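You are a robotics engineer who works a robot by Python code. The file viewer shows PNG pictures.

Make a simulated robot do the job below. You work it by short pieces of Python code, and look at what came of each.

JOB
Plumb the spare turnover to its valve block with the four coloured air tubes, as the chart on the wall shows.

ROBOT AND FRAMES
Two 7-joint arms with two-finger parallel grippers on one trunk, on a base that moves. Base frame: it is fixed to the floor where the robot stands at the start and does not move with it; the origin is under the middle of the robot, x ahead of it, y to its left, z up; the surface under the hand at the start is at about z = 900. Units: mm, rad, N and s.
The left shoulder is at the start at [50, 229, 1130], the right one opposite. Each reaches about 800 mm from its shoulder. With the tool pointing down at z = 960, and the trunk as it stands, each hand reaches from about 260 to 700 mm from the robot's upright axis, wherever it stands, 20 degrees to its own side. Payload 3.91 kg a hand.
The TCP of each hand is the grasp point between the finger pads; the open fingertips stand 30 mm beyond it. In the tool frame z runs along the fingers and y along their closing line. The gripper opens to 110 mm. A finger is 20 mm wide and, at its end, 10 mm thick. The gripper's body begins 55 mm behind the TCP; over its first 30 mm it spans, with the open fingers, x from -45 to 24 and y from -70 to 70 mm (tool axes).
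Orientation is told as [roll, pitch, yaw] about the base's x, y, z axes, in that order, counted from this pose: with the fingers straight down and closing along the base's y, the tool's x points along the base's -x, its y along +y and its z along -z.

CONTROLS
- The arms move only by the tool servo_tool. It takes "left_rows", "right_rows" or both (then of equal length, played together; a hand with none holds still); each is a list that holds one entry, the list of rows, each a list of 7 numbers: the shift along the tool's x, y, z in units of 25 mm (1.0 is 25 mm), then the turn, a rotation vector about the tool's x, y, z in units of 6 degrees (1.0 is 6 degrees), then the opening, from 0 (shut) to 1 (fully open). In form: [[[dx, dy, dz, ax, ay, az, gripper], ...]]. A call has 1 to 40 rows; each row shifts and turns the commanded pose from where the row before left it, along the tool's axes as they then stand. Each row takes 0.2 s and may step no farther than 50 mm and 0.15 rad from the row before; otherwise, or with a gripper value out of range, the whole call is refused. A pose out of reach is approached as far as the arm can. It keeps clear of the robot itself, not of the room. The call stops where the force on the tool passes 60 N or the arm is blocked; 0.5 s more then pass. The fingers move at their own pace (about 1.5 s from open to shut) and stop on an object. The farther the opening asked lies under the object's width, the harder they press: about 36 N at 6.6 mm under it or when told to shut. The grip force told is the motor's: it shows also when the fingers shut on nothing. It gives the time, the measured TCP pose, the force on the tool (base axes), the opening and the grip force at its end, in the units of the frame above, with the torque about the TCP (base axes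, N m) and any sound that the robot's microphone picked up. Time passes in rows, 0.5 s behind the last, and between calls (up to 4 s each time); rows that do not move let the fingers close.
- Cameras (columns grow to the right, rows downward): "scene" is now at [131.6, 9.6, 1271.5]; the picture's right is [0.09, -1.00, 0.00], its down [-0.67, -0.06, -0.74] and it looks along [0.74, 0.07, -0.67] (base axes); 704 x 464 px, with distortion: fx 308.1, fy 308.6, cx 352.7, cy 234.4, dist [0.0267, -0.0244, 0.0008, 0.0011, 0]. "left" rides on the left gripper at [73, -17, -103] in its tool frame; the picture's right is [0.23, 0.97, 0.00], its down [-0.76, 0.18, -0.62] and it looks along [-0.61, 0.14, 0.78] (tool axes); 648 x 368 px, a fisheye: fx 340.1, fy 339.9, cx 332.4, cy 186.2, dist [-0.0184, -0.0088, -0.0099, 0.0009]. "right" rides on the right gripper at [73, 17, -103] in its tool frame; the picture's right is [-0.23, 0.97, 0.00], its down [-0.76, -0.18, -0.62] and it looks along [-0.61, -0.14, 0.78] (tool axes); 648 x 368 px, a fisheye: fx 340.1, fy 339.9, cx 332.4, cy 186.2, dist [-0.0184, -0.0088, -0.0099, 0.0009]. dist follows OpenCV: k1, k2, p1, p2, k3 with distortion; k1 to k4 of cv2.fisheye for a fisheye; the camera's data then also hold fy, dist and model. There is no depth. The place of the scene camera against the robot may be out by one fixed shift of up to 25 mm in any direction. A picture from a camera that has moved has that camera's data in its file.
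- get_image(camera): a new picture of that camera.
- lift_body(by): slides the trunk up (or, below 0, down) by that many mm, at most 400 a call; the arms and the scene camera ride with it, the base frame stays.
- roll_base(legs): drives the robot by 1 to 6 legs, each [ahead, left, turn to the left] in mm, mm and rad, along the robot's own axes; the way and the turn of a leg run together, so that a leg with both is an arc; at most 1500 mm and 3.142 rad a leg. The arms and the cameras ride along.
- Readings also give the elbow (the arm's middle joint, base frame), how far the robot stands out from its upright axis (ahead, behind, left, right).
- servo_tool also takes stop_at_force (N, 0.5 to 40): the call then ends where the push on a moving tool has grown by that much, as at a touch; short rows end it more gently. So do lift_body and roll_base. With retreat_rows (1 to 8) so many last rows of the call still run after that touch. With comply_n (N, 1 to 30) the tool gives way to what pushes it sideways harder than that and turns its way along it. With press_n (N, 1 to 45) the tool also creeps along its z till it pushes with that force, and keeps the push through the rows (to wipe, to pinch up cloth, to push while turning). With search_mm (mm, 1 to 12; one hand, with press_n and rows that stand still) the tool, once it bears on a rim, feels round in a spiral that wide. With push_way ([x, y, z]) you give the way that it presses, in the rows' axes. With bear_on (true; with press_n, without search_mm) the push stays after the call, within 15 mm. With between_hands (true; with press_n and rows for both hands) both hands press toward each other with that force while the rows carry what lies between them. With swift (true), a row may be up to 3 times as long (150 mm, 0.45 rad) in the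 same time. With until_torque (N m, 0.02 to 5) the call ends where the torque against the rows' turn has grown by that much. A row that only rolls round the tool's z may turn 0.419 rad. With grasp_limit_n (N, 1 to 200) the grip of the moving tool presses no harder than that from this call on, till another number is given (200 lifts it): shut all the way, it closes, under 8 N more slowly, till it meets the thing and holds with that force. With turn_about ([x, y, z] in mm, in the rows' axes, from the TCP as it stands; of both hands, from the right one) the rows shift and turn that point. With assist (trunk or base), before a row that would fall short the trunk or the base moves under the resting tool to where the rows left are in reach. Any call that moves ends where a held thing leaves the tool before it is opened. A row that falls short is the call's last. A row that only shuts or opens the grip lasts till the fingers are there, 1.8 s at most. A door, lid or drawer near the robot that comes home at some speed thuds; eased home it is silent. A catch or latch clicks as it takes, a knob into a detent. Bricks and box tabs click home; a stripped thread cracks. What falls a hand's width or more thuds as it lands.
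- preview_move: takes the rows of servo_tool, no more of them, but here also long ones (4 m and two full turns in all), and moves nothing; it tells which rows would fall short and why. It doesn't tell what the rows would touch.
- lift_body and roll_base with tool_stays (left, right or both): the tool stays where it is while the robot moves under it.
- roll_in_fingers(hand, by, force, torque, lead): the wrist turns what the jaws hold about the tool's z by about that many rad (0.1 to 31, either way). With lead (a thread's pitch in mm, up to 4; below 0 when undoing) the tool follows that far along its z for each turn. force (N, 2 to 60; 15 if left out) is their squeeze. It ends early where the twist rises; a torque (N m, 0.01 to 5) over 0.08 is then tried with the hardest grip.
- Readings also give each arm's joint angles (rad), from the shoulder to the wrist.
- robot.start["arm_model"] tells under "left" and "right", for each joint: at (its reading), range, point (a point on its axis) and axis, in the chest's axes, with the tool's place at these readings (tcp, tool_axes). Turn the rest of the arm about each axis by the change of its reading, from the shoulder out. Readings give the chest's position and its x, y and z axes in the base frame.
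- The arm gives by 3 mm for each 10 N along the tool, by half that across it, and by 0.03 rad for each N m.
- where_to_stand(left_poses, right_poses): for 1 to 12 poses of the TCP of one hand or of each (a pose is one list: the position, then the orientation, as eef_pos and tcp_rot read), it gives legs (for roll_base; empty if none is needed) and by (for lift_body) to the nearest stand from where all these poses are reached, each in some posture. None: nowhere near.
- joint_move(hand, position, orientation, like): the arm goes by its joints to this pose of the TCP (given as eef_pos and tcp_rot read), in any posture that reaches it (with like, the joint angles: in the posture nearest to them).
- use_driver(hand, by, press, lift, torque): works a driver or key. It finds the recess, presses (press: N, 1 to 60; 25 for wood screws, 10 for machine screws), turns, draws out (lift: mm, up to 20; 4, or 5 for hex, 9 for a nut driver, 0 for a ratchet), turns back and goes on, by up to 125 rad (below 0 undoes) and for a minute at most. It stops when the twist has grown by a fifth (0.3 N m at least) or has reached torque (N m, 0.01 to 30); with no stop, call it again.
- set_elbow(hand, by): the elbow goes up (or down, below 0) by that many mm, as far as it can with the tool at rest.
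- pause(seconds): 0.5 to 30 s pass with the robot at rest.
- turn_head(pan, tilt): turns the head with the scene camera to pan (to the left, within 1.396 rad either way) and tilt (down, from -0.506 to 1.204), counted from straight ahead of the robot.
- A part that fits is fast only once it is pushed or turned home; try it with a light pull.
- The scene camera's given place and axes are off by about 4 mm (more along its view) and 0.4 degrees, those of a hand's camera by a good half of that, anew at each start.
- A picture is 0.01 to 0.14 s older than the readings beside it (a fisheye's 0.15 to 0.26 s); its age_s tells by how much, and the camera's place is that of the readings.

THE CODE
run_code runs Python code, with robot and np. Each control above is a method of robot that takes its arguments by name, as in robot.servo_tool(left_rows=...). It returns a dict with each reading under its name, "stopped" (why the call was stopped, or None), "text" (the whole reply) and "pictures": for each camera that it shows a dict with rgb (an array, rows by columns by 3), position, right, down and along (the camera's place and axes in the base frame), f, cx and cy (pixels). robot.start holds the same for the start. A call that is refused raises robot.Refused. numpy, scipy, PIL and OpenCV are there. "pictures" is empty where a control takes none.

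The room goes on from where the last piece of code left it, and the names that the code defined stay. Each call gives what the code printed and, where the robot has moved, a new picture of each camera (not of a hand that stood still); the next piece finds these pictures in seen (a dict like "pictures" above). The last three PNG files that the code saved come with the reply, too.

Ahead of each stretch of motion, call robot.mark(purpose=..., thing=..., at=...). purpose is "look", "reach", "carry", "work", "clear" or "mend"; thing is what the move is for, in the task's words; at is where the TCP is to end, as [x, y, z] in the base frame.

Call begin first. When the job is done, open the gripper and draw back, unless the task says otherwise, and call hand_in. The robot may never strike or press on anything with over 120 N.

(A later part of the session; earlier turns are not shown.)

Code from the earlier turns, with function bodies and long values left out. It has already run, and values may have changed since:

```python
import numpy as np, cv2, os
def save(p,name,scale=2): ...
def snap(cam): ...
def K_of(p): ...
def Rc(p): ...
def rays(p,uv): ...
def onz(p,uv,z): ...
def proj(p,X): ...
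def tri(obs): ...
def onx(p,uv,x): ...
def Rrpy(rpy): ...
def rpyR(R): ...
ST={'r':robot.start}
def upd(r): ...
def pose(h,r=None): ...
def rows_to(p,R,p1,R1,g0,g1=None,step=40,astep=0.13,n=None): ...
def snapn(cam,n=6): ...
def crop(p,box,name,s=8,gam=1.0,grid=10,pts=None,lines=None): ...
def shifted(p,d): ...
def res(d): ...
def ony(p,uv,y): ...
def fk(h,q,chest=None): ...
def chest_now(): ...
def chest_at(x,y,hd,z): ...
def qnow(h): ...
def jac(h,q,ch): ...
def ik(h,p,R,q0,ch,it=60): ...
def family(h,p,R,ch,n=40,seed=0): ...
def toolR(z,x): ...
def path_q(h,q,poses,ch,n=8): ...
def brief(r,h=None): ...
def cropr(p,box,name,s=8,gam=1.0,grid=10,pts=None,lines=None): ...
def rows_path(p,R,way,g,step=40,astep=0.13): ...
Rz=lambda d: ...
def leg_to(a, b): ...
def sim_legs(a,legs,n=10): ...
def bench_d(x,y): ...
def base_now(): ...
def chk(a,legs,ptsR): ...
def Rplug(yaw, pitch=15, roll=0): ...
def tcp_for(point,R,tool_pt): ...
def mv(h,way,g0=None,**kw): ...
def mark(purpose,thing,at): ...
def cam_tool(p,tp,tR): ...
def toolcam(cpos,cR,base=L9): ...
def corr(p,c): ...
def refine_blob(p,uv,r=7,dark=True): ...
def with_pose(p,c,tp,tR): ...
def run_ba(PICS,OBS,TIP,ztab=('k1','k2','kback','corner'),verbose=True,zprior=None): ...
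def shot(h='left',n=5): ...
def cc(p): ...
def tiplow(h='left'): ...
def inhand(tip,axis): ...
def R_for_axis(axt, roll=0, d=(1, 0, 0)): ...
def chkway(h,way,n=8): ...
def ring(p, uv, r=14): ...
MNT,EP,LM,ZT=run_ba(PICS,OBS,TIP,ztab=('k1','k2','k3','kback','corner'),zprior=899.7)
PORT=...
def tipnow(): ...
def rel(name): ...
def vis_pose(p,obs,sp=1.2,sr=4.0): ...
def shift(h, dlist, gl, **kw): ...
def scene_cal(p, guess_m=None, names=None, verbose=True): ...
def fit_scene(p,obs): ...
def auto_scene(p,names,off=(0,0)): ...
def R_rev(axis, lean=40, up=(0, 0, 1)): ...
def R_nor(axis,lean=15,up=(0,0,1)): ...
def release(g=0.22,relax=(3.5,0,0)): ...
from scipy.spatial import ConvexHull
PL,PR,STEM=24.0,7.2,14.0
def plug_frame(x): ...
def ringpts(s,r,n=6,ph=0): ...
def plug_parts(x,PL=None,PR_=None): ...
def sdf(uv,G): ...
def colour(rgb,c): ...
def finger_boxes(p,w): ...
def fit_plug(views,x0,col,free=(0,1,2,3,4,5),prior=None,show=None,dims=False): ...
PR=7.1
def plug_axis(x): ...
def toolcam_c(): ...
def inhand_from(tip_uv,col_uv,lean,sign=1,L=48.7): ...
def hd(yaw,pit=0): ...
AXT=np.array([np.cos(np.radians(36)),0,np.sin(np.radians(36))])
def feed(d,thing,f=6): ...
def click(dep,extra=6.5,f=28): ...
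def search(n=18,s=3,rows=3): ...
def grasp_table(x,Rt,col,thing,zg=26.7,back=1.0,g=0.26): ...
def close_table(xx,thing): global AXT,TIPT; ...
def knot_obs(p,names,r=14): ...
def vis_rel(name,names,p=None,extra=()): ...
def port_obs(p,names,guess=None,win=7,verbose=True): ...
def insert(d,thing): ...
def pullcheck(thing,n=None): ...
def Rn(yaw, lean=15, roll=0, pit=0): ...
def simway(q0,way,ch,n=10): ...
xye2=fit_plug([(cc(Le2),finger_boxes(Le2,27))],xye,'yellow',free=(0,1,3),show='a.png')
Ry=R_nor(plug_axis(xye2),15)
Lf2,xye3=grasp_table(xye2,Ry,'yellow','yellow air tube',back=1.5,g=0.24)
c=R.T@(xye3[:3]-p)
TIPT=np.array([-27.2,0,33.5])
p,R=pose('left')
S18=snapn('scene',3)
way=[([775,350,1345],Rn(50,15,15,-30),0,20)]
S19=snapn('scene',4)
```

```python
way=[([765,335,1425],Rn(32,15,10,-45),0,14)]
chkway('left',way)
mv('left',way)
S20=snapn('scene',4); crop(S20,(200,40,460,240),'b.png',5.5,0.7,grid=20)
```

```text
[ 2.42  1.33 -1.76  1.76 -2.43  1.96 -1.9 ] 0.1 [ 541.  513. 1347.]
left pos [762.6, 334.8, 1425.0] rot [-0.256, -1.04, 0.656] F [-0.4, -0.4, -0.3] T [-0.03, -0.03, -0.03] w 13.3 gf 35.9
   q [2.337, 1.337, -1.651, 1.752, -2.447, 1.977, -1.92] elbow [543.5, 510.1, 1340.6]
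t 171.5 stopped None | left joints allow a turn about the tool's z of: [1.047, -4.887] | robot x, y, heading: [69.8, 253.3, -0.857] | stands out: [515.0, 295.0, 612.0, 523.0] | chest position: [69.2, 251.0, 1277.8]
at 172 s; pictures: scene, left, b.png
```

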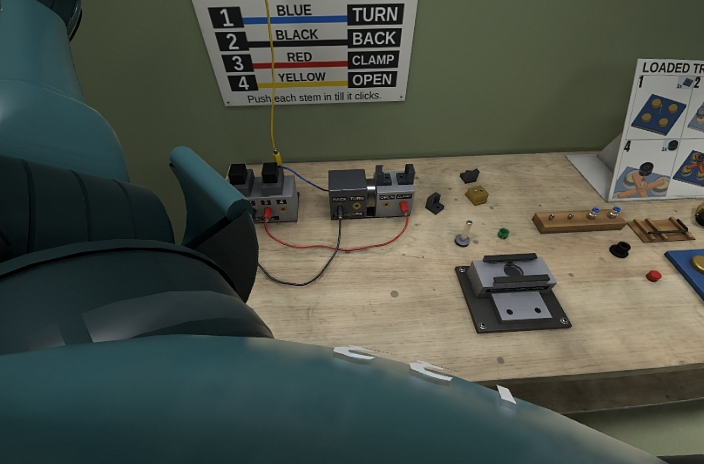

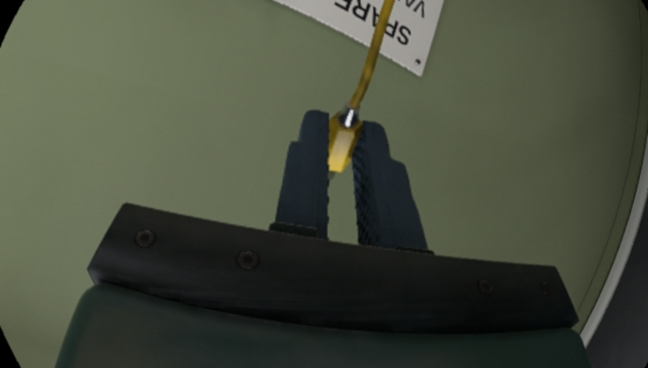

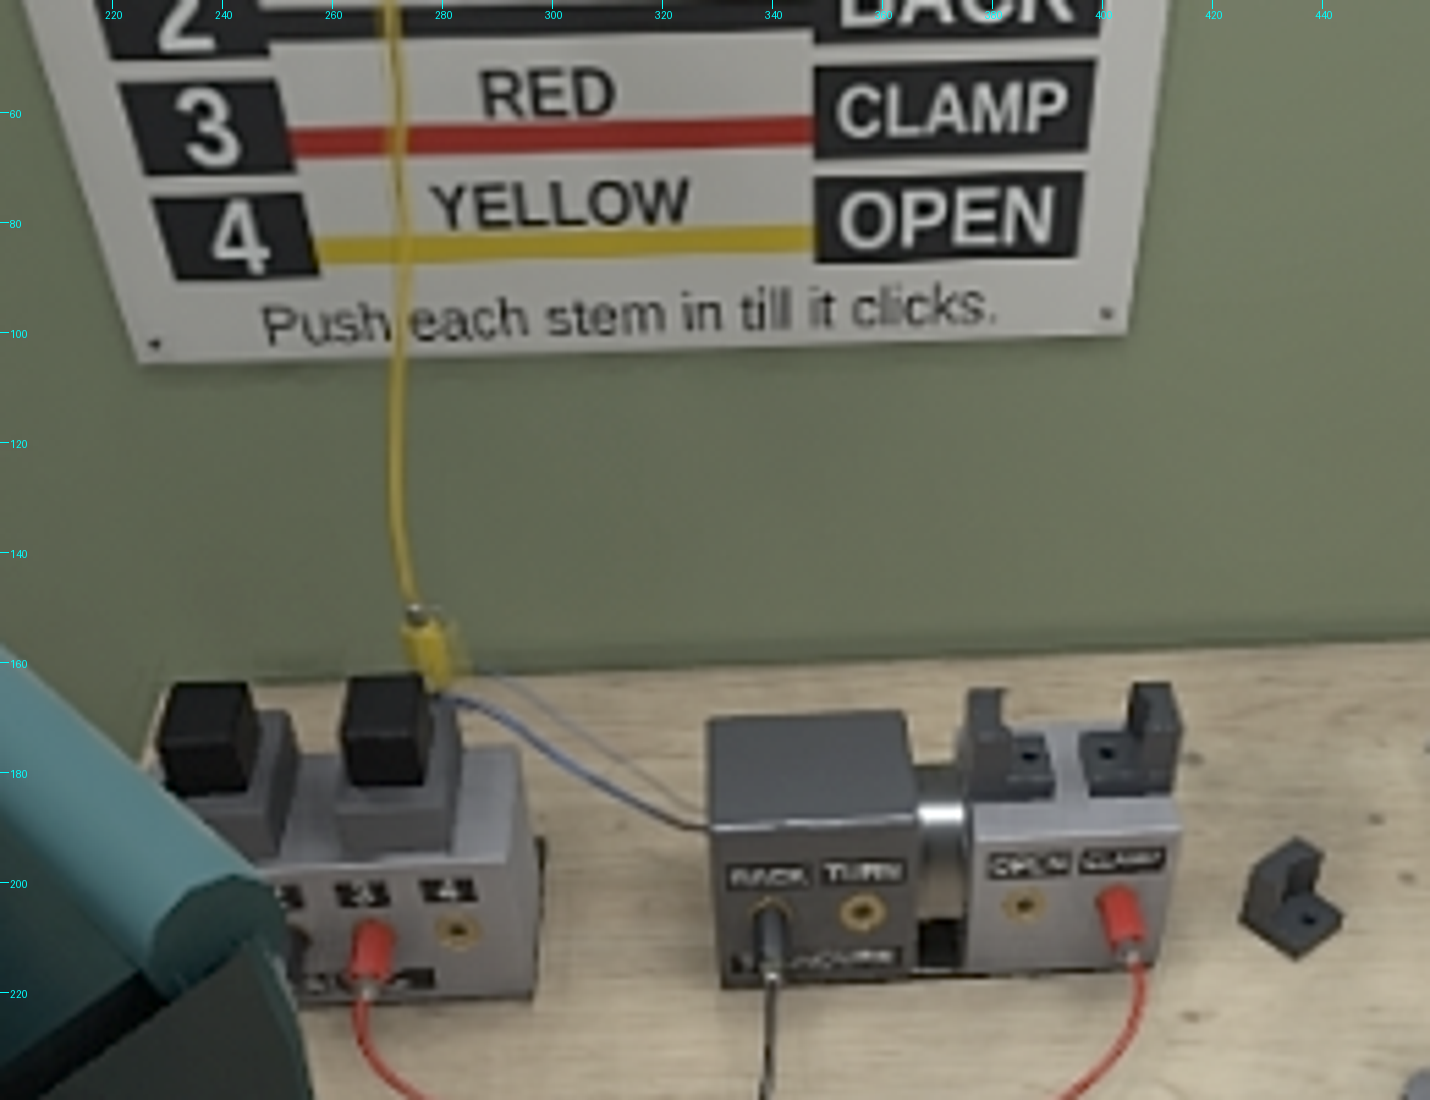

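```python
S20=snapn('scene',4); crop(S20,(200,100,460,240),'b.png',5.5,0.7,grid=20)
def auto_scene2(p,names,r=3):
    q0=corr(p,MNT['S']); ob=[]
    for n,uv in names.items(): ob.append((PORT[n] if n in PORT else LM[n],refine_blob(p,uv,r if n in PORT else 6)))
    return fit_scene(p,ob)
Sq4=auto_scene2(S20,{'4':(283,208.5),'TURN':(356,205.3),'OPEN':(385.5,204),'k5':(394.5,294)})
for x in (720,760,800): print(onx(Sq4,[(277,150),(279,166)],x))
way=[([745,275,1455],Rn(20,15,8,-45),0,20),([620,240,1450],Rn(15,15,5,-45),0,25),([520,150,1390],Rn(20,15,8,-35),0,25)]
chkway('left',way)
```

```text
scene fix [-4.09  5.17 -3.43 -1.59 -2.4  -0.91] res [0.3 0.9 0.1 0.1]
[[ 720.    337.46 1045.36]
 [ 720.    340.37 1006.73]]
[[ 760.    346.19 1019.35]
 [ 760.    349.31  977.88]]
[[800.   354.93 993.33]
 [800.   358.26 949.03]]
   [ 2.35  1.21 -1.61  1.72 -2.34  1.96 -1.97] 0.1 [ 548.  480. 1367.]
   [ 2.96  1.01 -2.22  2.03 -1.85  2.   -1.57] 0.0 [ 495.  496. 1452.]
   [ 2.78  0.68 -2.09  2.06 -1.43  1.96 -1.01] 0.0 [ 477.  408. 1510.]
at 172 s; pictures: b.png
```

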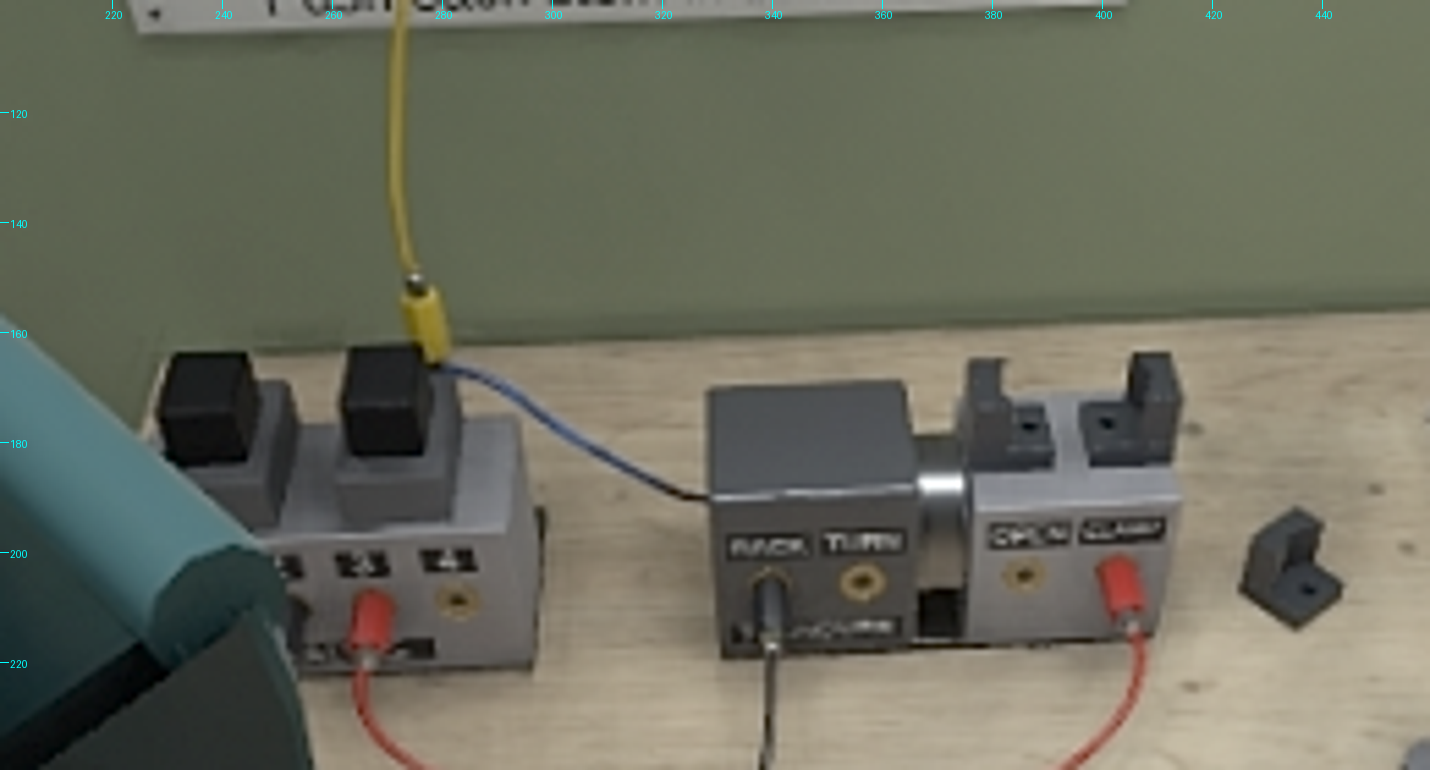

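```python
mark('carry','yellow air tube',[520,150,1390])
mv('left',way[:2])
S21=snapn('scene',3); crop(S21,(200,60,520,300),'b.png',4.5,0.7,grid=20)
```

```text
left pos [620.6, 241.8, 1450.6] rot [-0.132, -1.044, 0.311] F [-0.2, 0.4, 0.0] T [0.01, 0.01, -0.02] w 13.3 gf 36.1
   q [2.923, 1.023, -2.18, 2.028, -1.866, 2.014, -1.576] elbow [500.4, 497.5, 1450.0]
t 174.9 stopped None | left joints allow a turn about the tool's z of: [1.396, -4.538] | robot x, y, heading: [69.7, 253.3, -0.857] | stands out: [515.0, 295.0, 556.0, 523.0] | chest position: [68.9, 253.3, 1278.3]
at 176 s; pictures: scene, left, b.png
```

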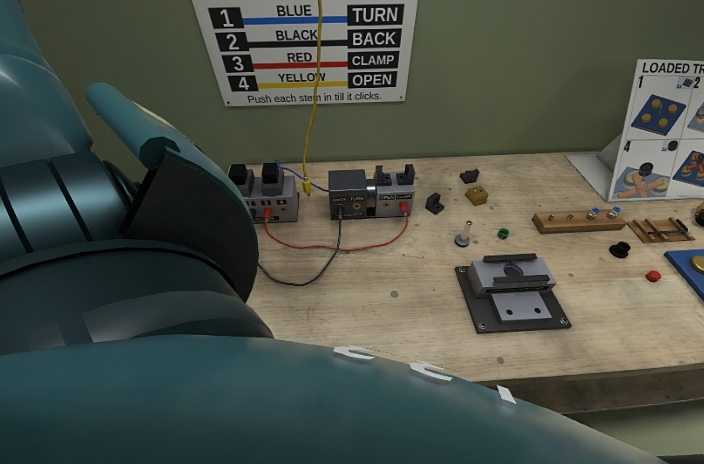

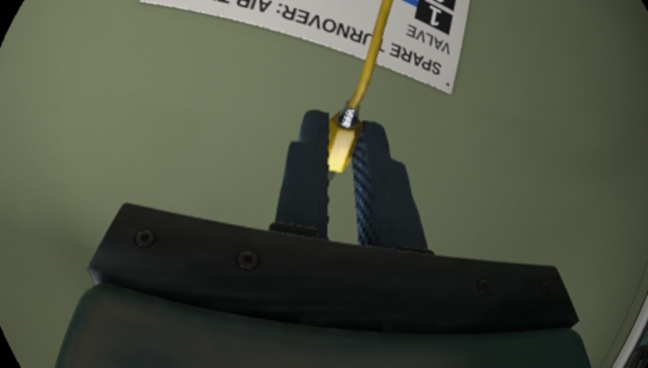

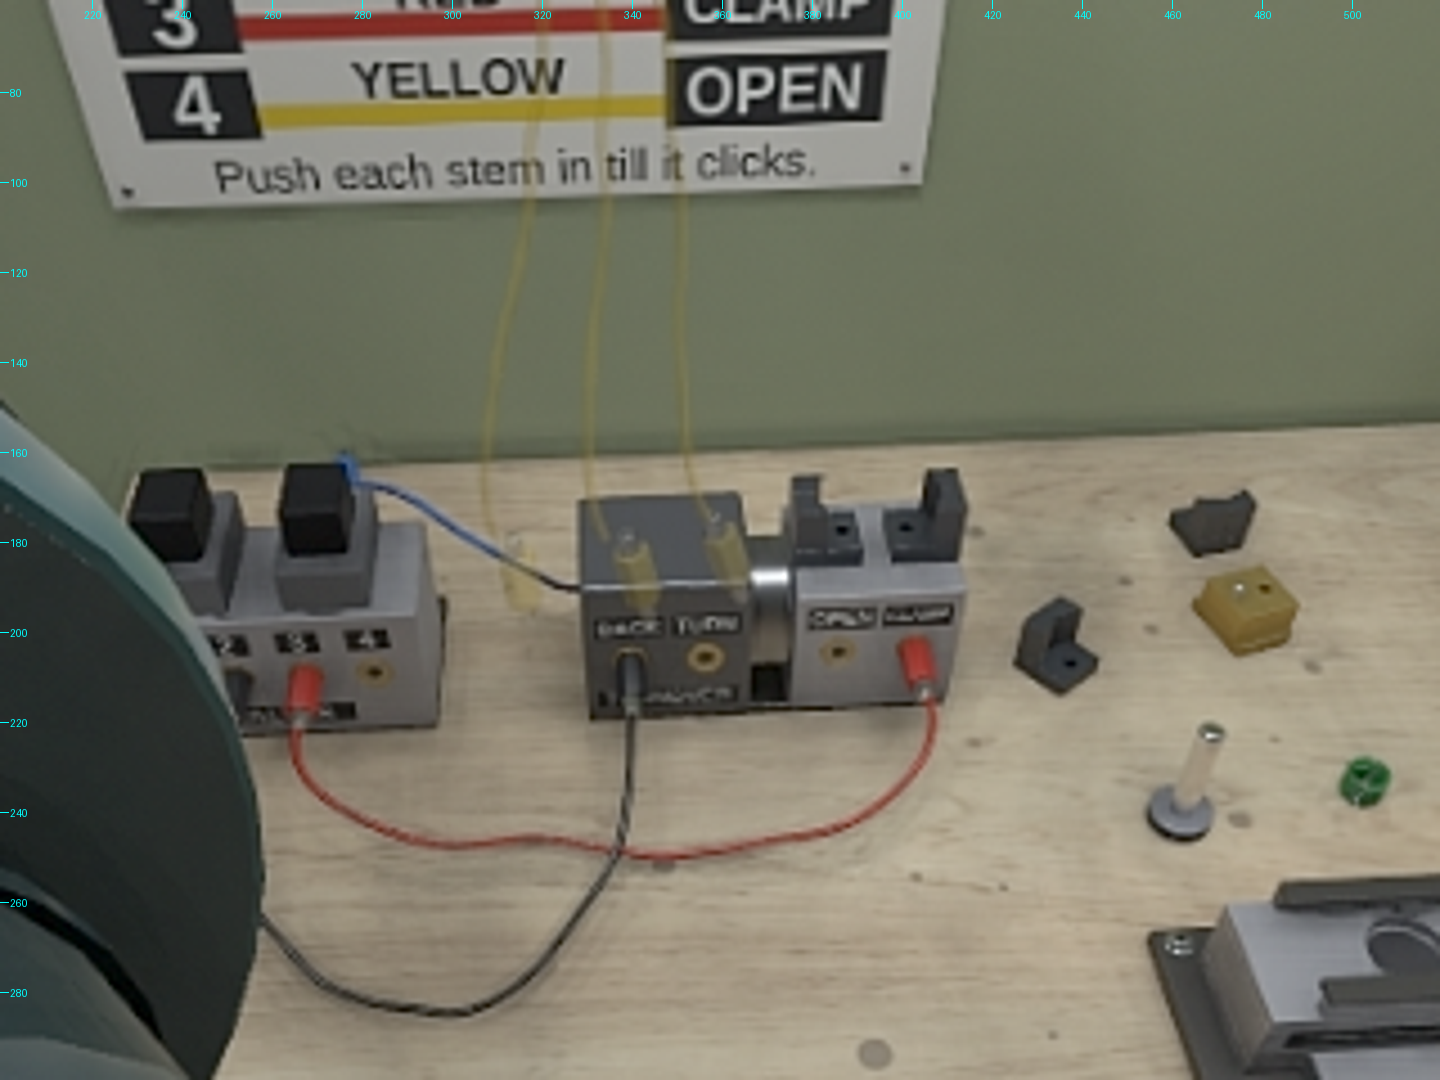

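```python
RI=R_for_axis(AXT); t1=tcp_for(PORT['4']+[-16,0,6],RI,TIPT)
way=[([540,165,1425],Rn(20,15,5,-42),0,22),([455,115,1375],Rn(25,15,10,-35),0,18),([470,150,1300],Rn(35,15,8,-28),0,18),([525,260,1180],Rn(45,15,0,-15),0,28),([570,360,1060],Rn(45,15,0,-3),0,28)]
chkway('left',way+[([590,355,1000],Rn(18)),(t1,RI)])
mark('carry','yellow air tube to valve port 4',t1)
r=mv('left',way)
S22=snapn('scene',2); crop(S22,(200,120,600,400),'b.png',3.6,0.7,grid=20)
```

```text
[ 2.85  0.65 -2.18  2.   -1.51  2.   -1.15] 0.0 [ 461.  417. 1522.]
   [ 2.76  0.43 -2.05  2.02 -1.24  1.93 -0.75] 0.0 [ 437.  352. 1543.]
   [ 2.68  0.53 -2.16  2.17 -1.19  1.85 -0.49] 0.0 [ 469.  360. 1521.]
   [ 2.67  1.07 -2.51  2.39 -1.43  1.79 -0.46] 0.0 [ 533.  476. 1412.]
   [ 2.46  2.   -2.43  2.39 -2.1   1.96 -1.08] 0.0 [ 450.  601. 1177.]
   [ 2.33  2.07 -2.48  2.3  -2.23  1.62 -1.61] 0.0 [ 425.  616. 1172.]
   [ 2.3   2.01 -2.56  2.23 -2.24  1.43 -1.89] 0.1 [ 437.  614. 1185.]
left pos [570.6, 359.8, 1060.3] rot [0.003, -0.315, 0.785] F [0.0, -0.2, 0.0] T [0.02, -0.01, 0.0] w 13.3 gf 36.0
   q [1.948, 1.864, -2.049, 2.391, -1.986, 1.756, -0.972] elbow [460.0, 612.1, 1243.9]
t 183.1 stopped None | left joints allow a turn about the tool's z of: [2.094, -4.014] | robot x, y, heading: [69.8, 253.3, -0.857] | stands out: [515.0, 295.0, 596.0, 523.0] | chest position: [69.2, 252.6, 1280.1]
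at 183 s; pictures: scene, left, b.png
```

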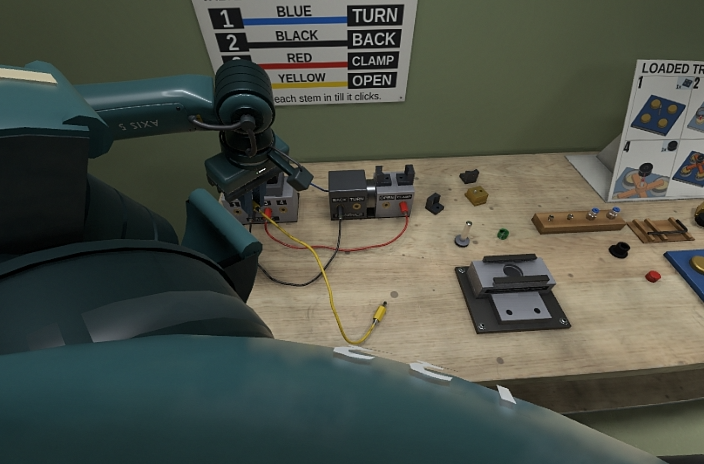

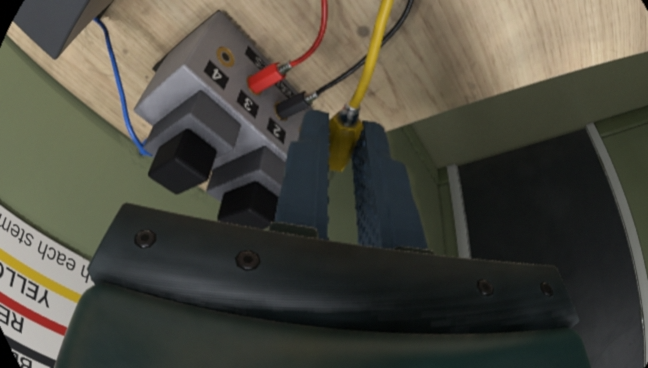

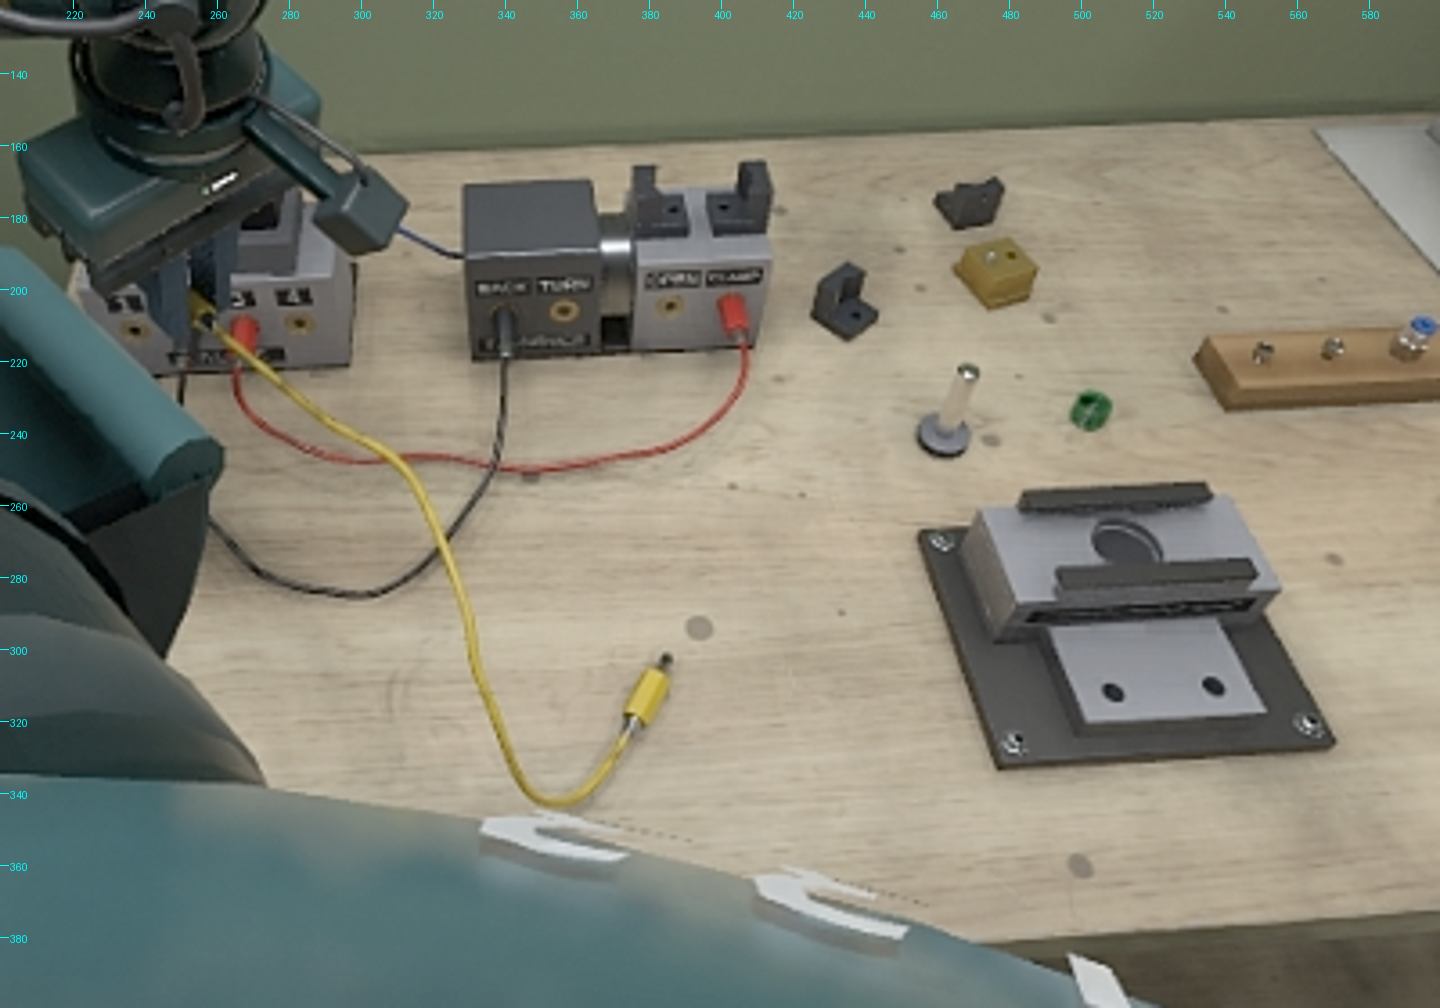

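```python
import inspect
print(pose('left'))
print(t1, TIPT, AXT)
```

```text
(array([ 570.6,  359.8, 1060.3]), array([[-0.67, -0.71,  0.22],
       [-0.67,  0.71,  0.22],
       [-0.31,  0.  , -0.95]]))
[604.48 338.   976.01] [-27.2   0.   33.5] [-0.97  0.    0.26]
at 183 s; pictures: none, as the robot has not moved
```

```python
print(RI, RI@AXT, RI@TIPT)
Ps=snapn('scene',3); save(Ps['rgb'],'s.png') if False else None
from PIL import Image
Image.fromarray(Ps['rgb']).resize((1408,928),Image.LANCZOS).save('s.png')
P=shot(); Image.fromarray(P['rgb']).resize((1296,736),Image.LANCZOS).save('l.png')
```

```text
[[-0.97  0.    0.26]
 [ 0.    1.    0.  ]
 [-0.26  0.   -0.97]] [1. 0. 0.] [ 35.02   0.   -25.21]
at 183 s; pictures: s.png, l.png
```

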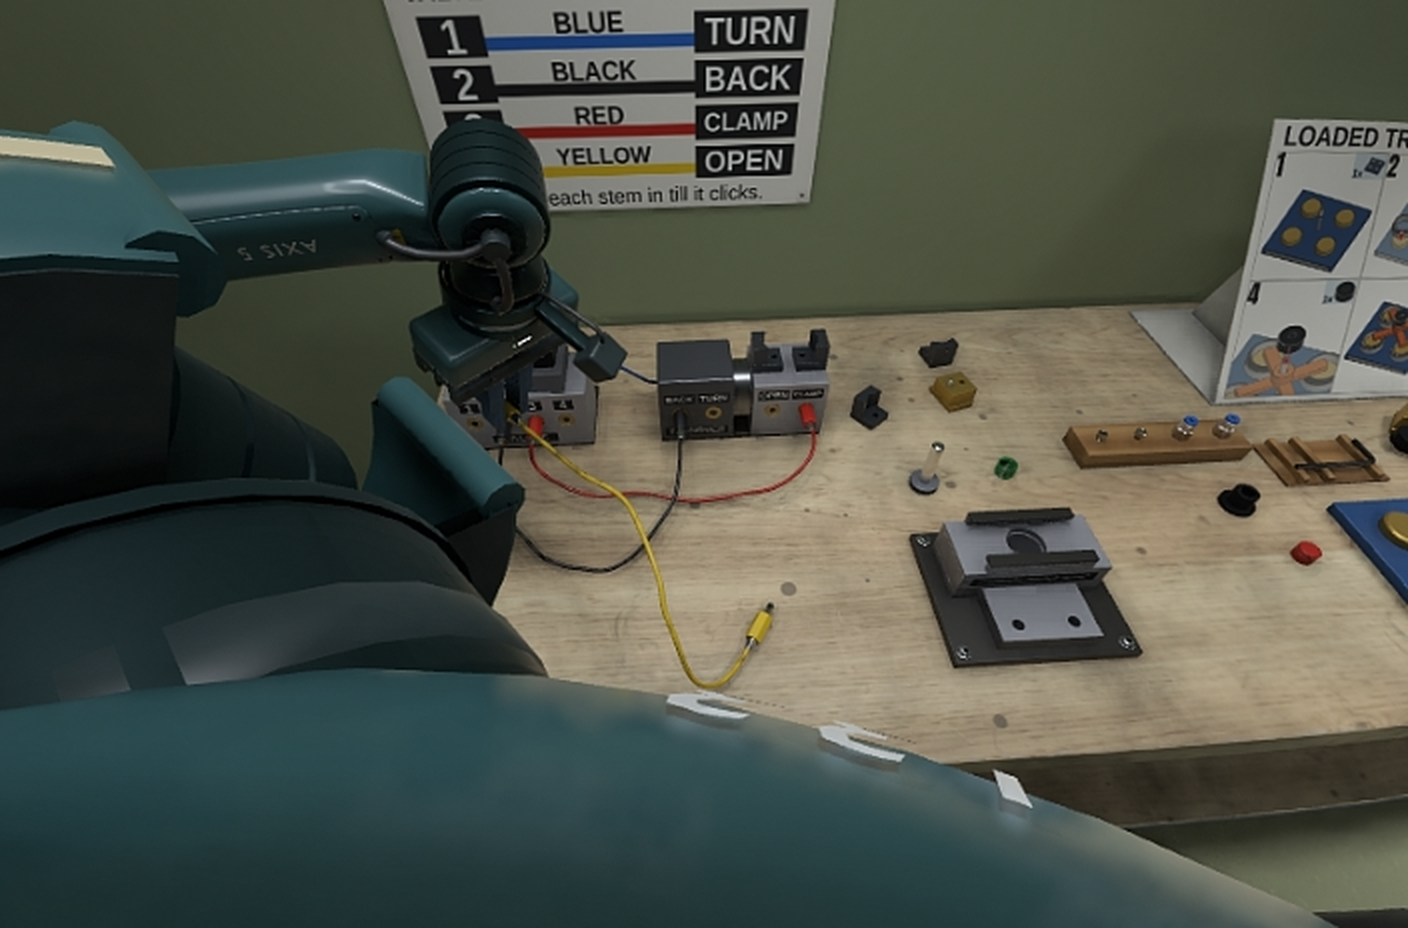

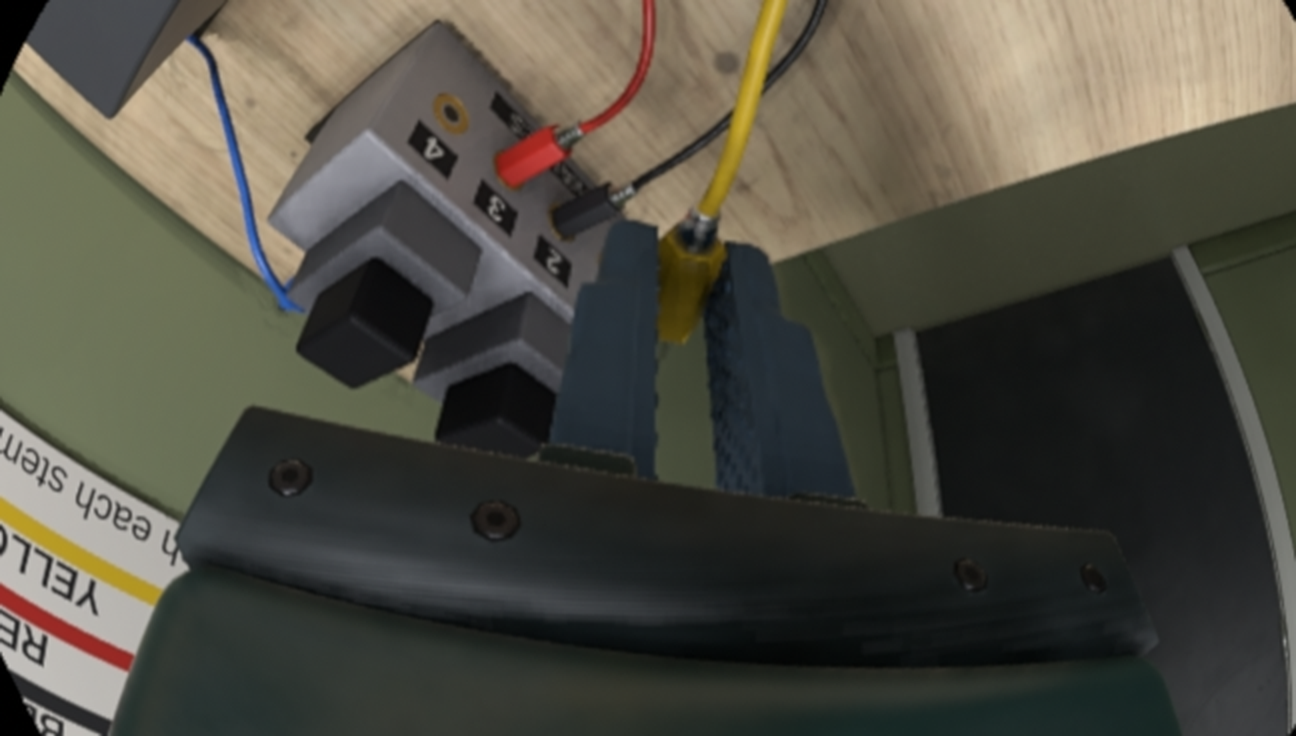

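```python
mark('carry','yellow tube to port 4',t1)
r=mv('left',[([590,352,1005],Rn(16),0,20),(t1,RI,0,10)])
rel('4')
P=shot(); Image.fromarray(P['rgb']).resize((1296,736),Image.LANCZOS).save('l.png')
```

```text
left pos [601.5, 339.4, 977.3] rot [0.003, -0.26, -0.005] F [0.4, 0.4, 0.1] T [0.0, 0.0, 0.02] w 13.3 gf 35.9
   q [1.768, 1.831, -2.185, 2.236, -2.152, 1.222, -1.738] elbow [465.4, 609.4, 1255.8]
t 185.1 stopped None | left joints allow a turn about the tool's z of: [1.222, -4.887] | robot x, y, heading: [69.8, 253.3, -0.857] | stands out: [515.0, 295.0, 597.0, 523.0] | chest position: [70.0, 252.0, 1277.9]
tip-port [-19.1    1.33   7.12] axis [ 1.   -0.   -0.01]
at 186 s; pictures: scene, left, l.png
```

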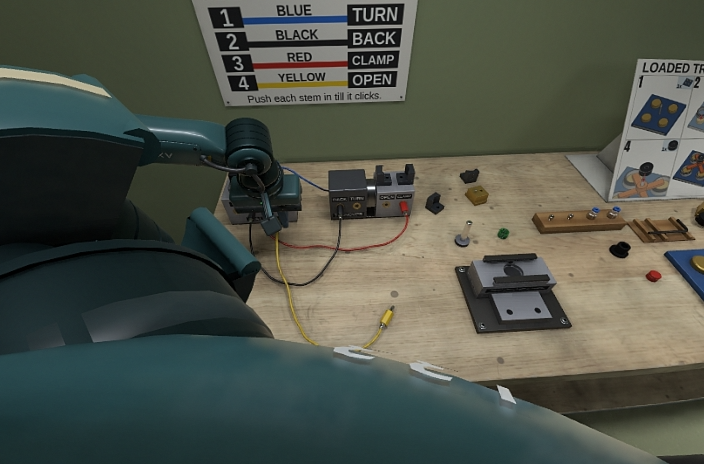

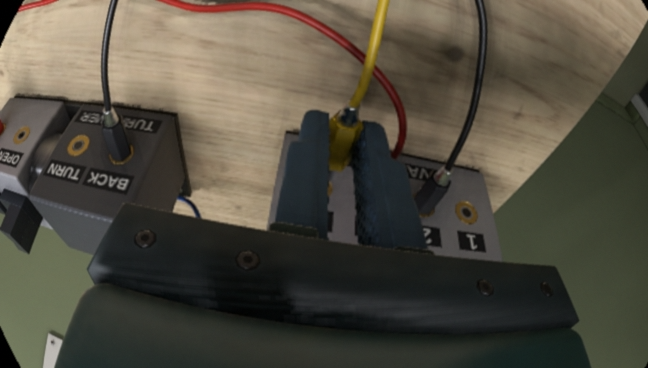

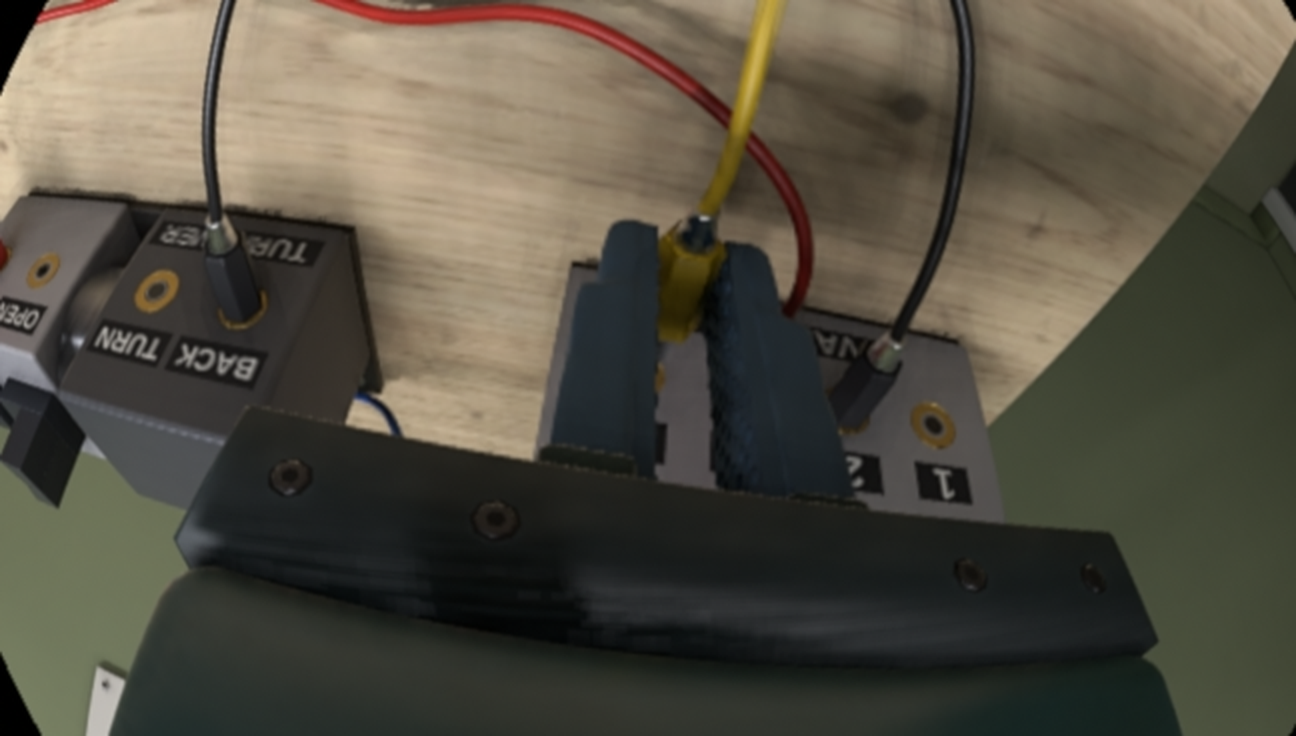

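```python
d,q=vis_rel('4',['1','TURN','OPEN'],P)
p,R=pose('left')
c0=p+R@(TIPT-AXT*26)
a=R@AXT
x0=np.r_[c0,np.arctan2(a[1],a[0]),0,0]
```

```text
1 [466.3 212. ] shift [-1.8 -1. ] corr 0.94
   TURN [ 77.8 144.9] shift [-0.6 -0.7] corr 0.96
   OPEN [ 21.1 134.8] shift [-0.2 -0.6] corr 0.93
pose fix [-0.25  1.    0.69  0.34 -0.1   0.24] res 0.05
visual tip-port [-19.35   2.34   7.81] axis [ 1.   -0.   -0.01]
at 186 s; pictures: none, as the robot has not moved
```

```python
for rl in (0,np.radians(30)):
    x0[5]=rl
    xx=fit_plug([(cc(P),finger_boxes(P,ST['r']['left_grip_width']))],x0,'yellow',free=(0,2),show='a%d.png'%int(rl>0))
    print(R.T@(xx[:3]-p), TIPT-AXT*26)
```

```text
plug [611.91 339.44 950.2 ] yaw,pitch,roll [-0.2  0.   0. ] cost 10.9 
[-3.1   0.   28.87] [-2.11  0.   26.69]
plug [614.27 339.44 948.95] yaw,pitch,roll [-0.2  0.  30. ] cost 27.1 
[-5.06  0.01 30.68] [-2.11  0.   26.69]
at 186 s; pictures: a0.png, a1.png
```

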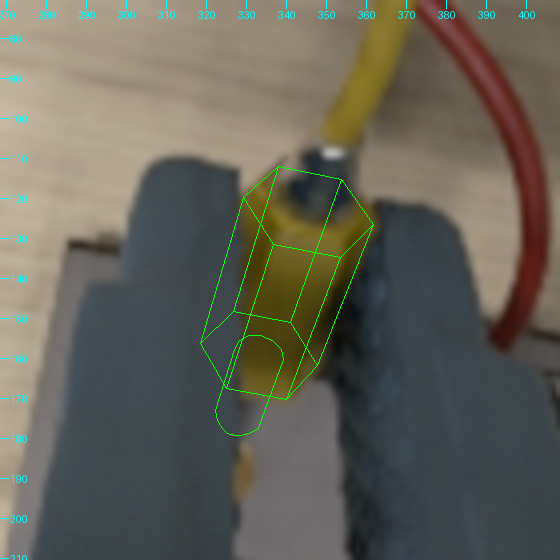

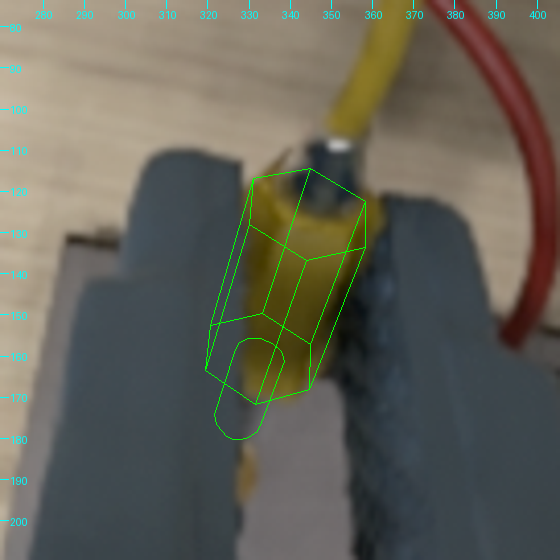

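```python
p,R=pose('left')
tg=p+np.array([-5,0,0])-d
mark('carry','yellow tube to port 4',tg)
r=mv('left',[(tg,R,0,5)])
rel('4')
P=shot(); d,q=vis_rel('4',['1','TURN','OPEN'],P)
p,R=pose('left'); x0=np.r_[p+R@(TIPT-AXT*26),0,0,0]
b,s,cl=plug_parts(x0,PL,PR); u=proj(cc(P),b); L=[np.r_[u[:6],u[:1]],np.r_[u[6:],u[6:7]]]+[u[[i,i+6]] for i in range(6)]; us=proj(cc(P),s); hs=ConvexHull(us).vertices; L.append(us[np.r_[hs,hs[:1]]])
crop(P,(290,90,390,200),'a.png',7,0.7,lines=L)
```

```text
left pos [615.6, 335.0, 970.1] rot [0.003, -0.26, -0.003] F [0.1, -0.1, -0.3] T [0.01, 0.02, -0.02] w 13.3 gf 36.2
   q [1.723, 1.777, -2.175, 2.169, -2.14, 1.166, -1.731] elbow [475.6, 599.3, 1262.2]
t 187.0 stopped None | left joints allow a turn about the tool's z of: [1.222, -4.712] | robot x, y, heading: [69.8, 253.3, -0.857] | stands out: [515.0, 295.0, 599.0, 523.0] | chest position: [69.7, 250.4, 1279.6]
tip-port [-5.   -3.   -0.08] axis [ 1.   -0.   -0.01]
   1 [484.4 210.9] shift [-2.8 -1.2] corr 0.94
   TURN [ 67.9 138.6] shift [-2.9 -0.8] corr 0.96
   OPEN [ 10.8 128.9] shift [-1.8 -0.6] corr 0.93
pose fix [ 0.35  2.31  0.13  0.79 -0.05 -0.07] res 0.11
visual tip-port [-4.65 -0.68  0.05] axis [ 1.   -0.   -0.01]
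at 187 s; pictures: scene, left, a.png
```

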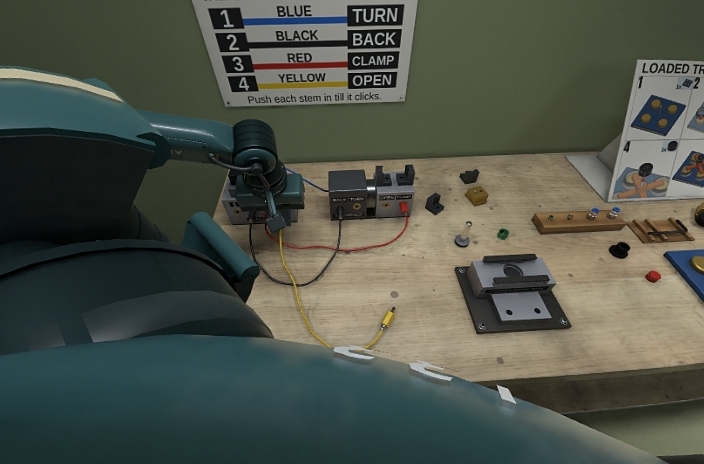

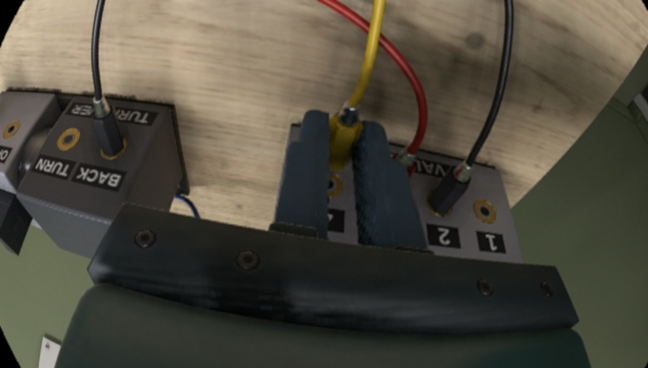

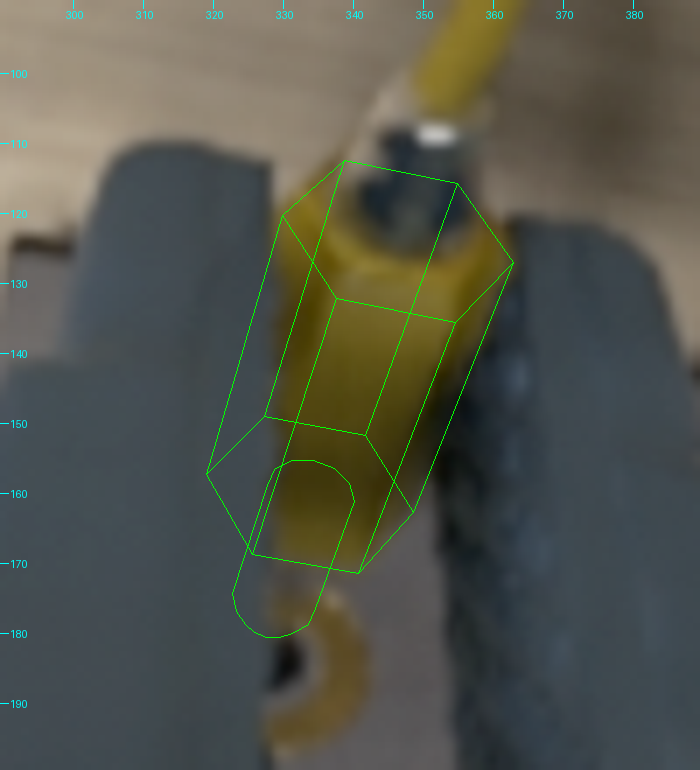

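```python
ok=insert(d,'yellow tube into port 4')
rel('4')
```

```text
left pos [629.4, 337.7, 969.8] rot [0.002, -0.249, -0.005] F [-8.6, -1.3, 1.9] T [0.0, 0.2, -0.09] w 13.3 gf 35.7
   q [1.723, 1.759, -2.155, 2.11, -2.091, 1.152, -1.787] elbow [482.8, 593.7, 1264.1]
t 189.7 stopped None | left joints allow a turn about the tool's z of: [1.222, -4.887] | robot x, y, heading: [69.7, 253.3, -0.857] | stands out: [515.0, 295.0, 597.0, 524.0] | chest position: [68.4, 252.1, 1279.4]
depth 9.1
left pos [637.0, 336.7, 971.0] rot [0.002, -0.238, -0.007] F [-21.8, -2.1, 4.1] T [-0.06, 0.32, -0.01] w 13.3 gf 36.0
   q [1.721, 1.745, -2.149, 2.077, -2.059, 1.145, -1.815] elbow [484.3, 592.5, 1264.5]
t 191.8 stopped None | left joints allow a turn about the tool's z of: [1.222, -4.887] | robot x, y, heading: [69.6, 253.3, -0.855] | stands out: [514.0, 295.0, 595.0, 525.0] | chest position: [67.4, 252.1, 1279.5] | heard: snap
depth 16.7
click True
left pos [636.5, 336.6, 969.0] rot [-0.001, -0.273, -0.003] F [10.2, -2.3, -1.3] T [-0.07, -0.18, -0.08] w 13.3 gf 36.0
   q [1.707, 1.761, -2.147, 2.115, -2.119, 1.14, -1.772] elbow [479.0, 597.5, 1262.7]
t 193.3 stopped None | left joints allow a turn about the tool's z of: [1.222, -4.887] | robot x, y, heading: [69.8, 253.3, -0.857] | stands out: [516.0, 295.0, 599.0, 522.0] | chest position: [69.8, 251.4, 1280.2]
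tip-port [16.22 -1.54 -0.73] axis [ 1.   -0.    0.01]
at 193 s; pictures: scene, left
```

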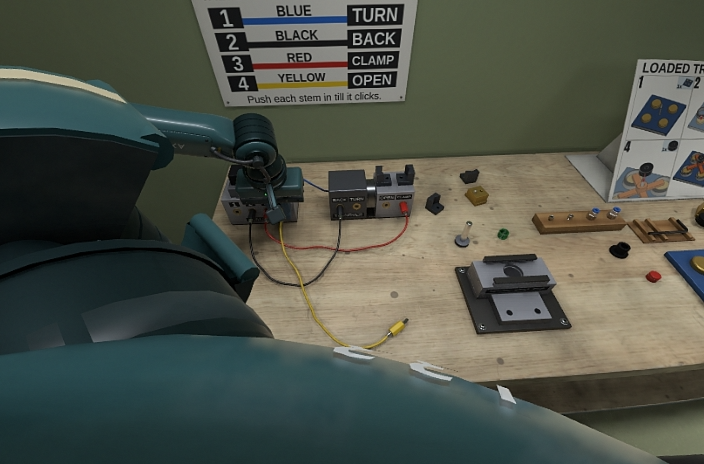

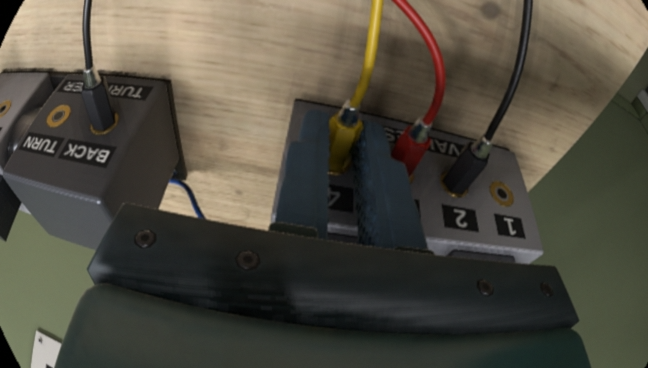

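```python
Ps=snapn('scene',6)
crop(Ps,(300,280,440,370),'a.png',8,0.7)
crop(Ps,(220,150,440,250),'b.png',6,0.7)
```

```text
at 193 s; pictures: a.png, b.png
```

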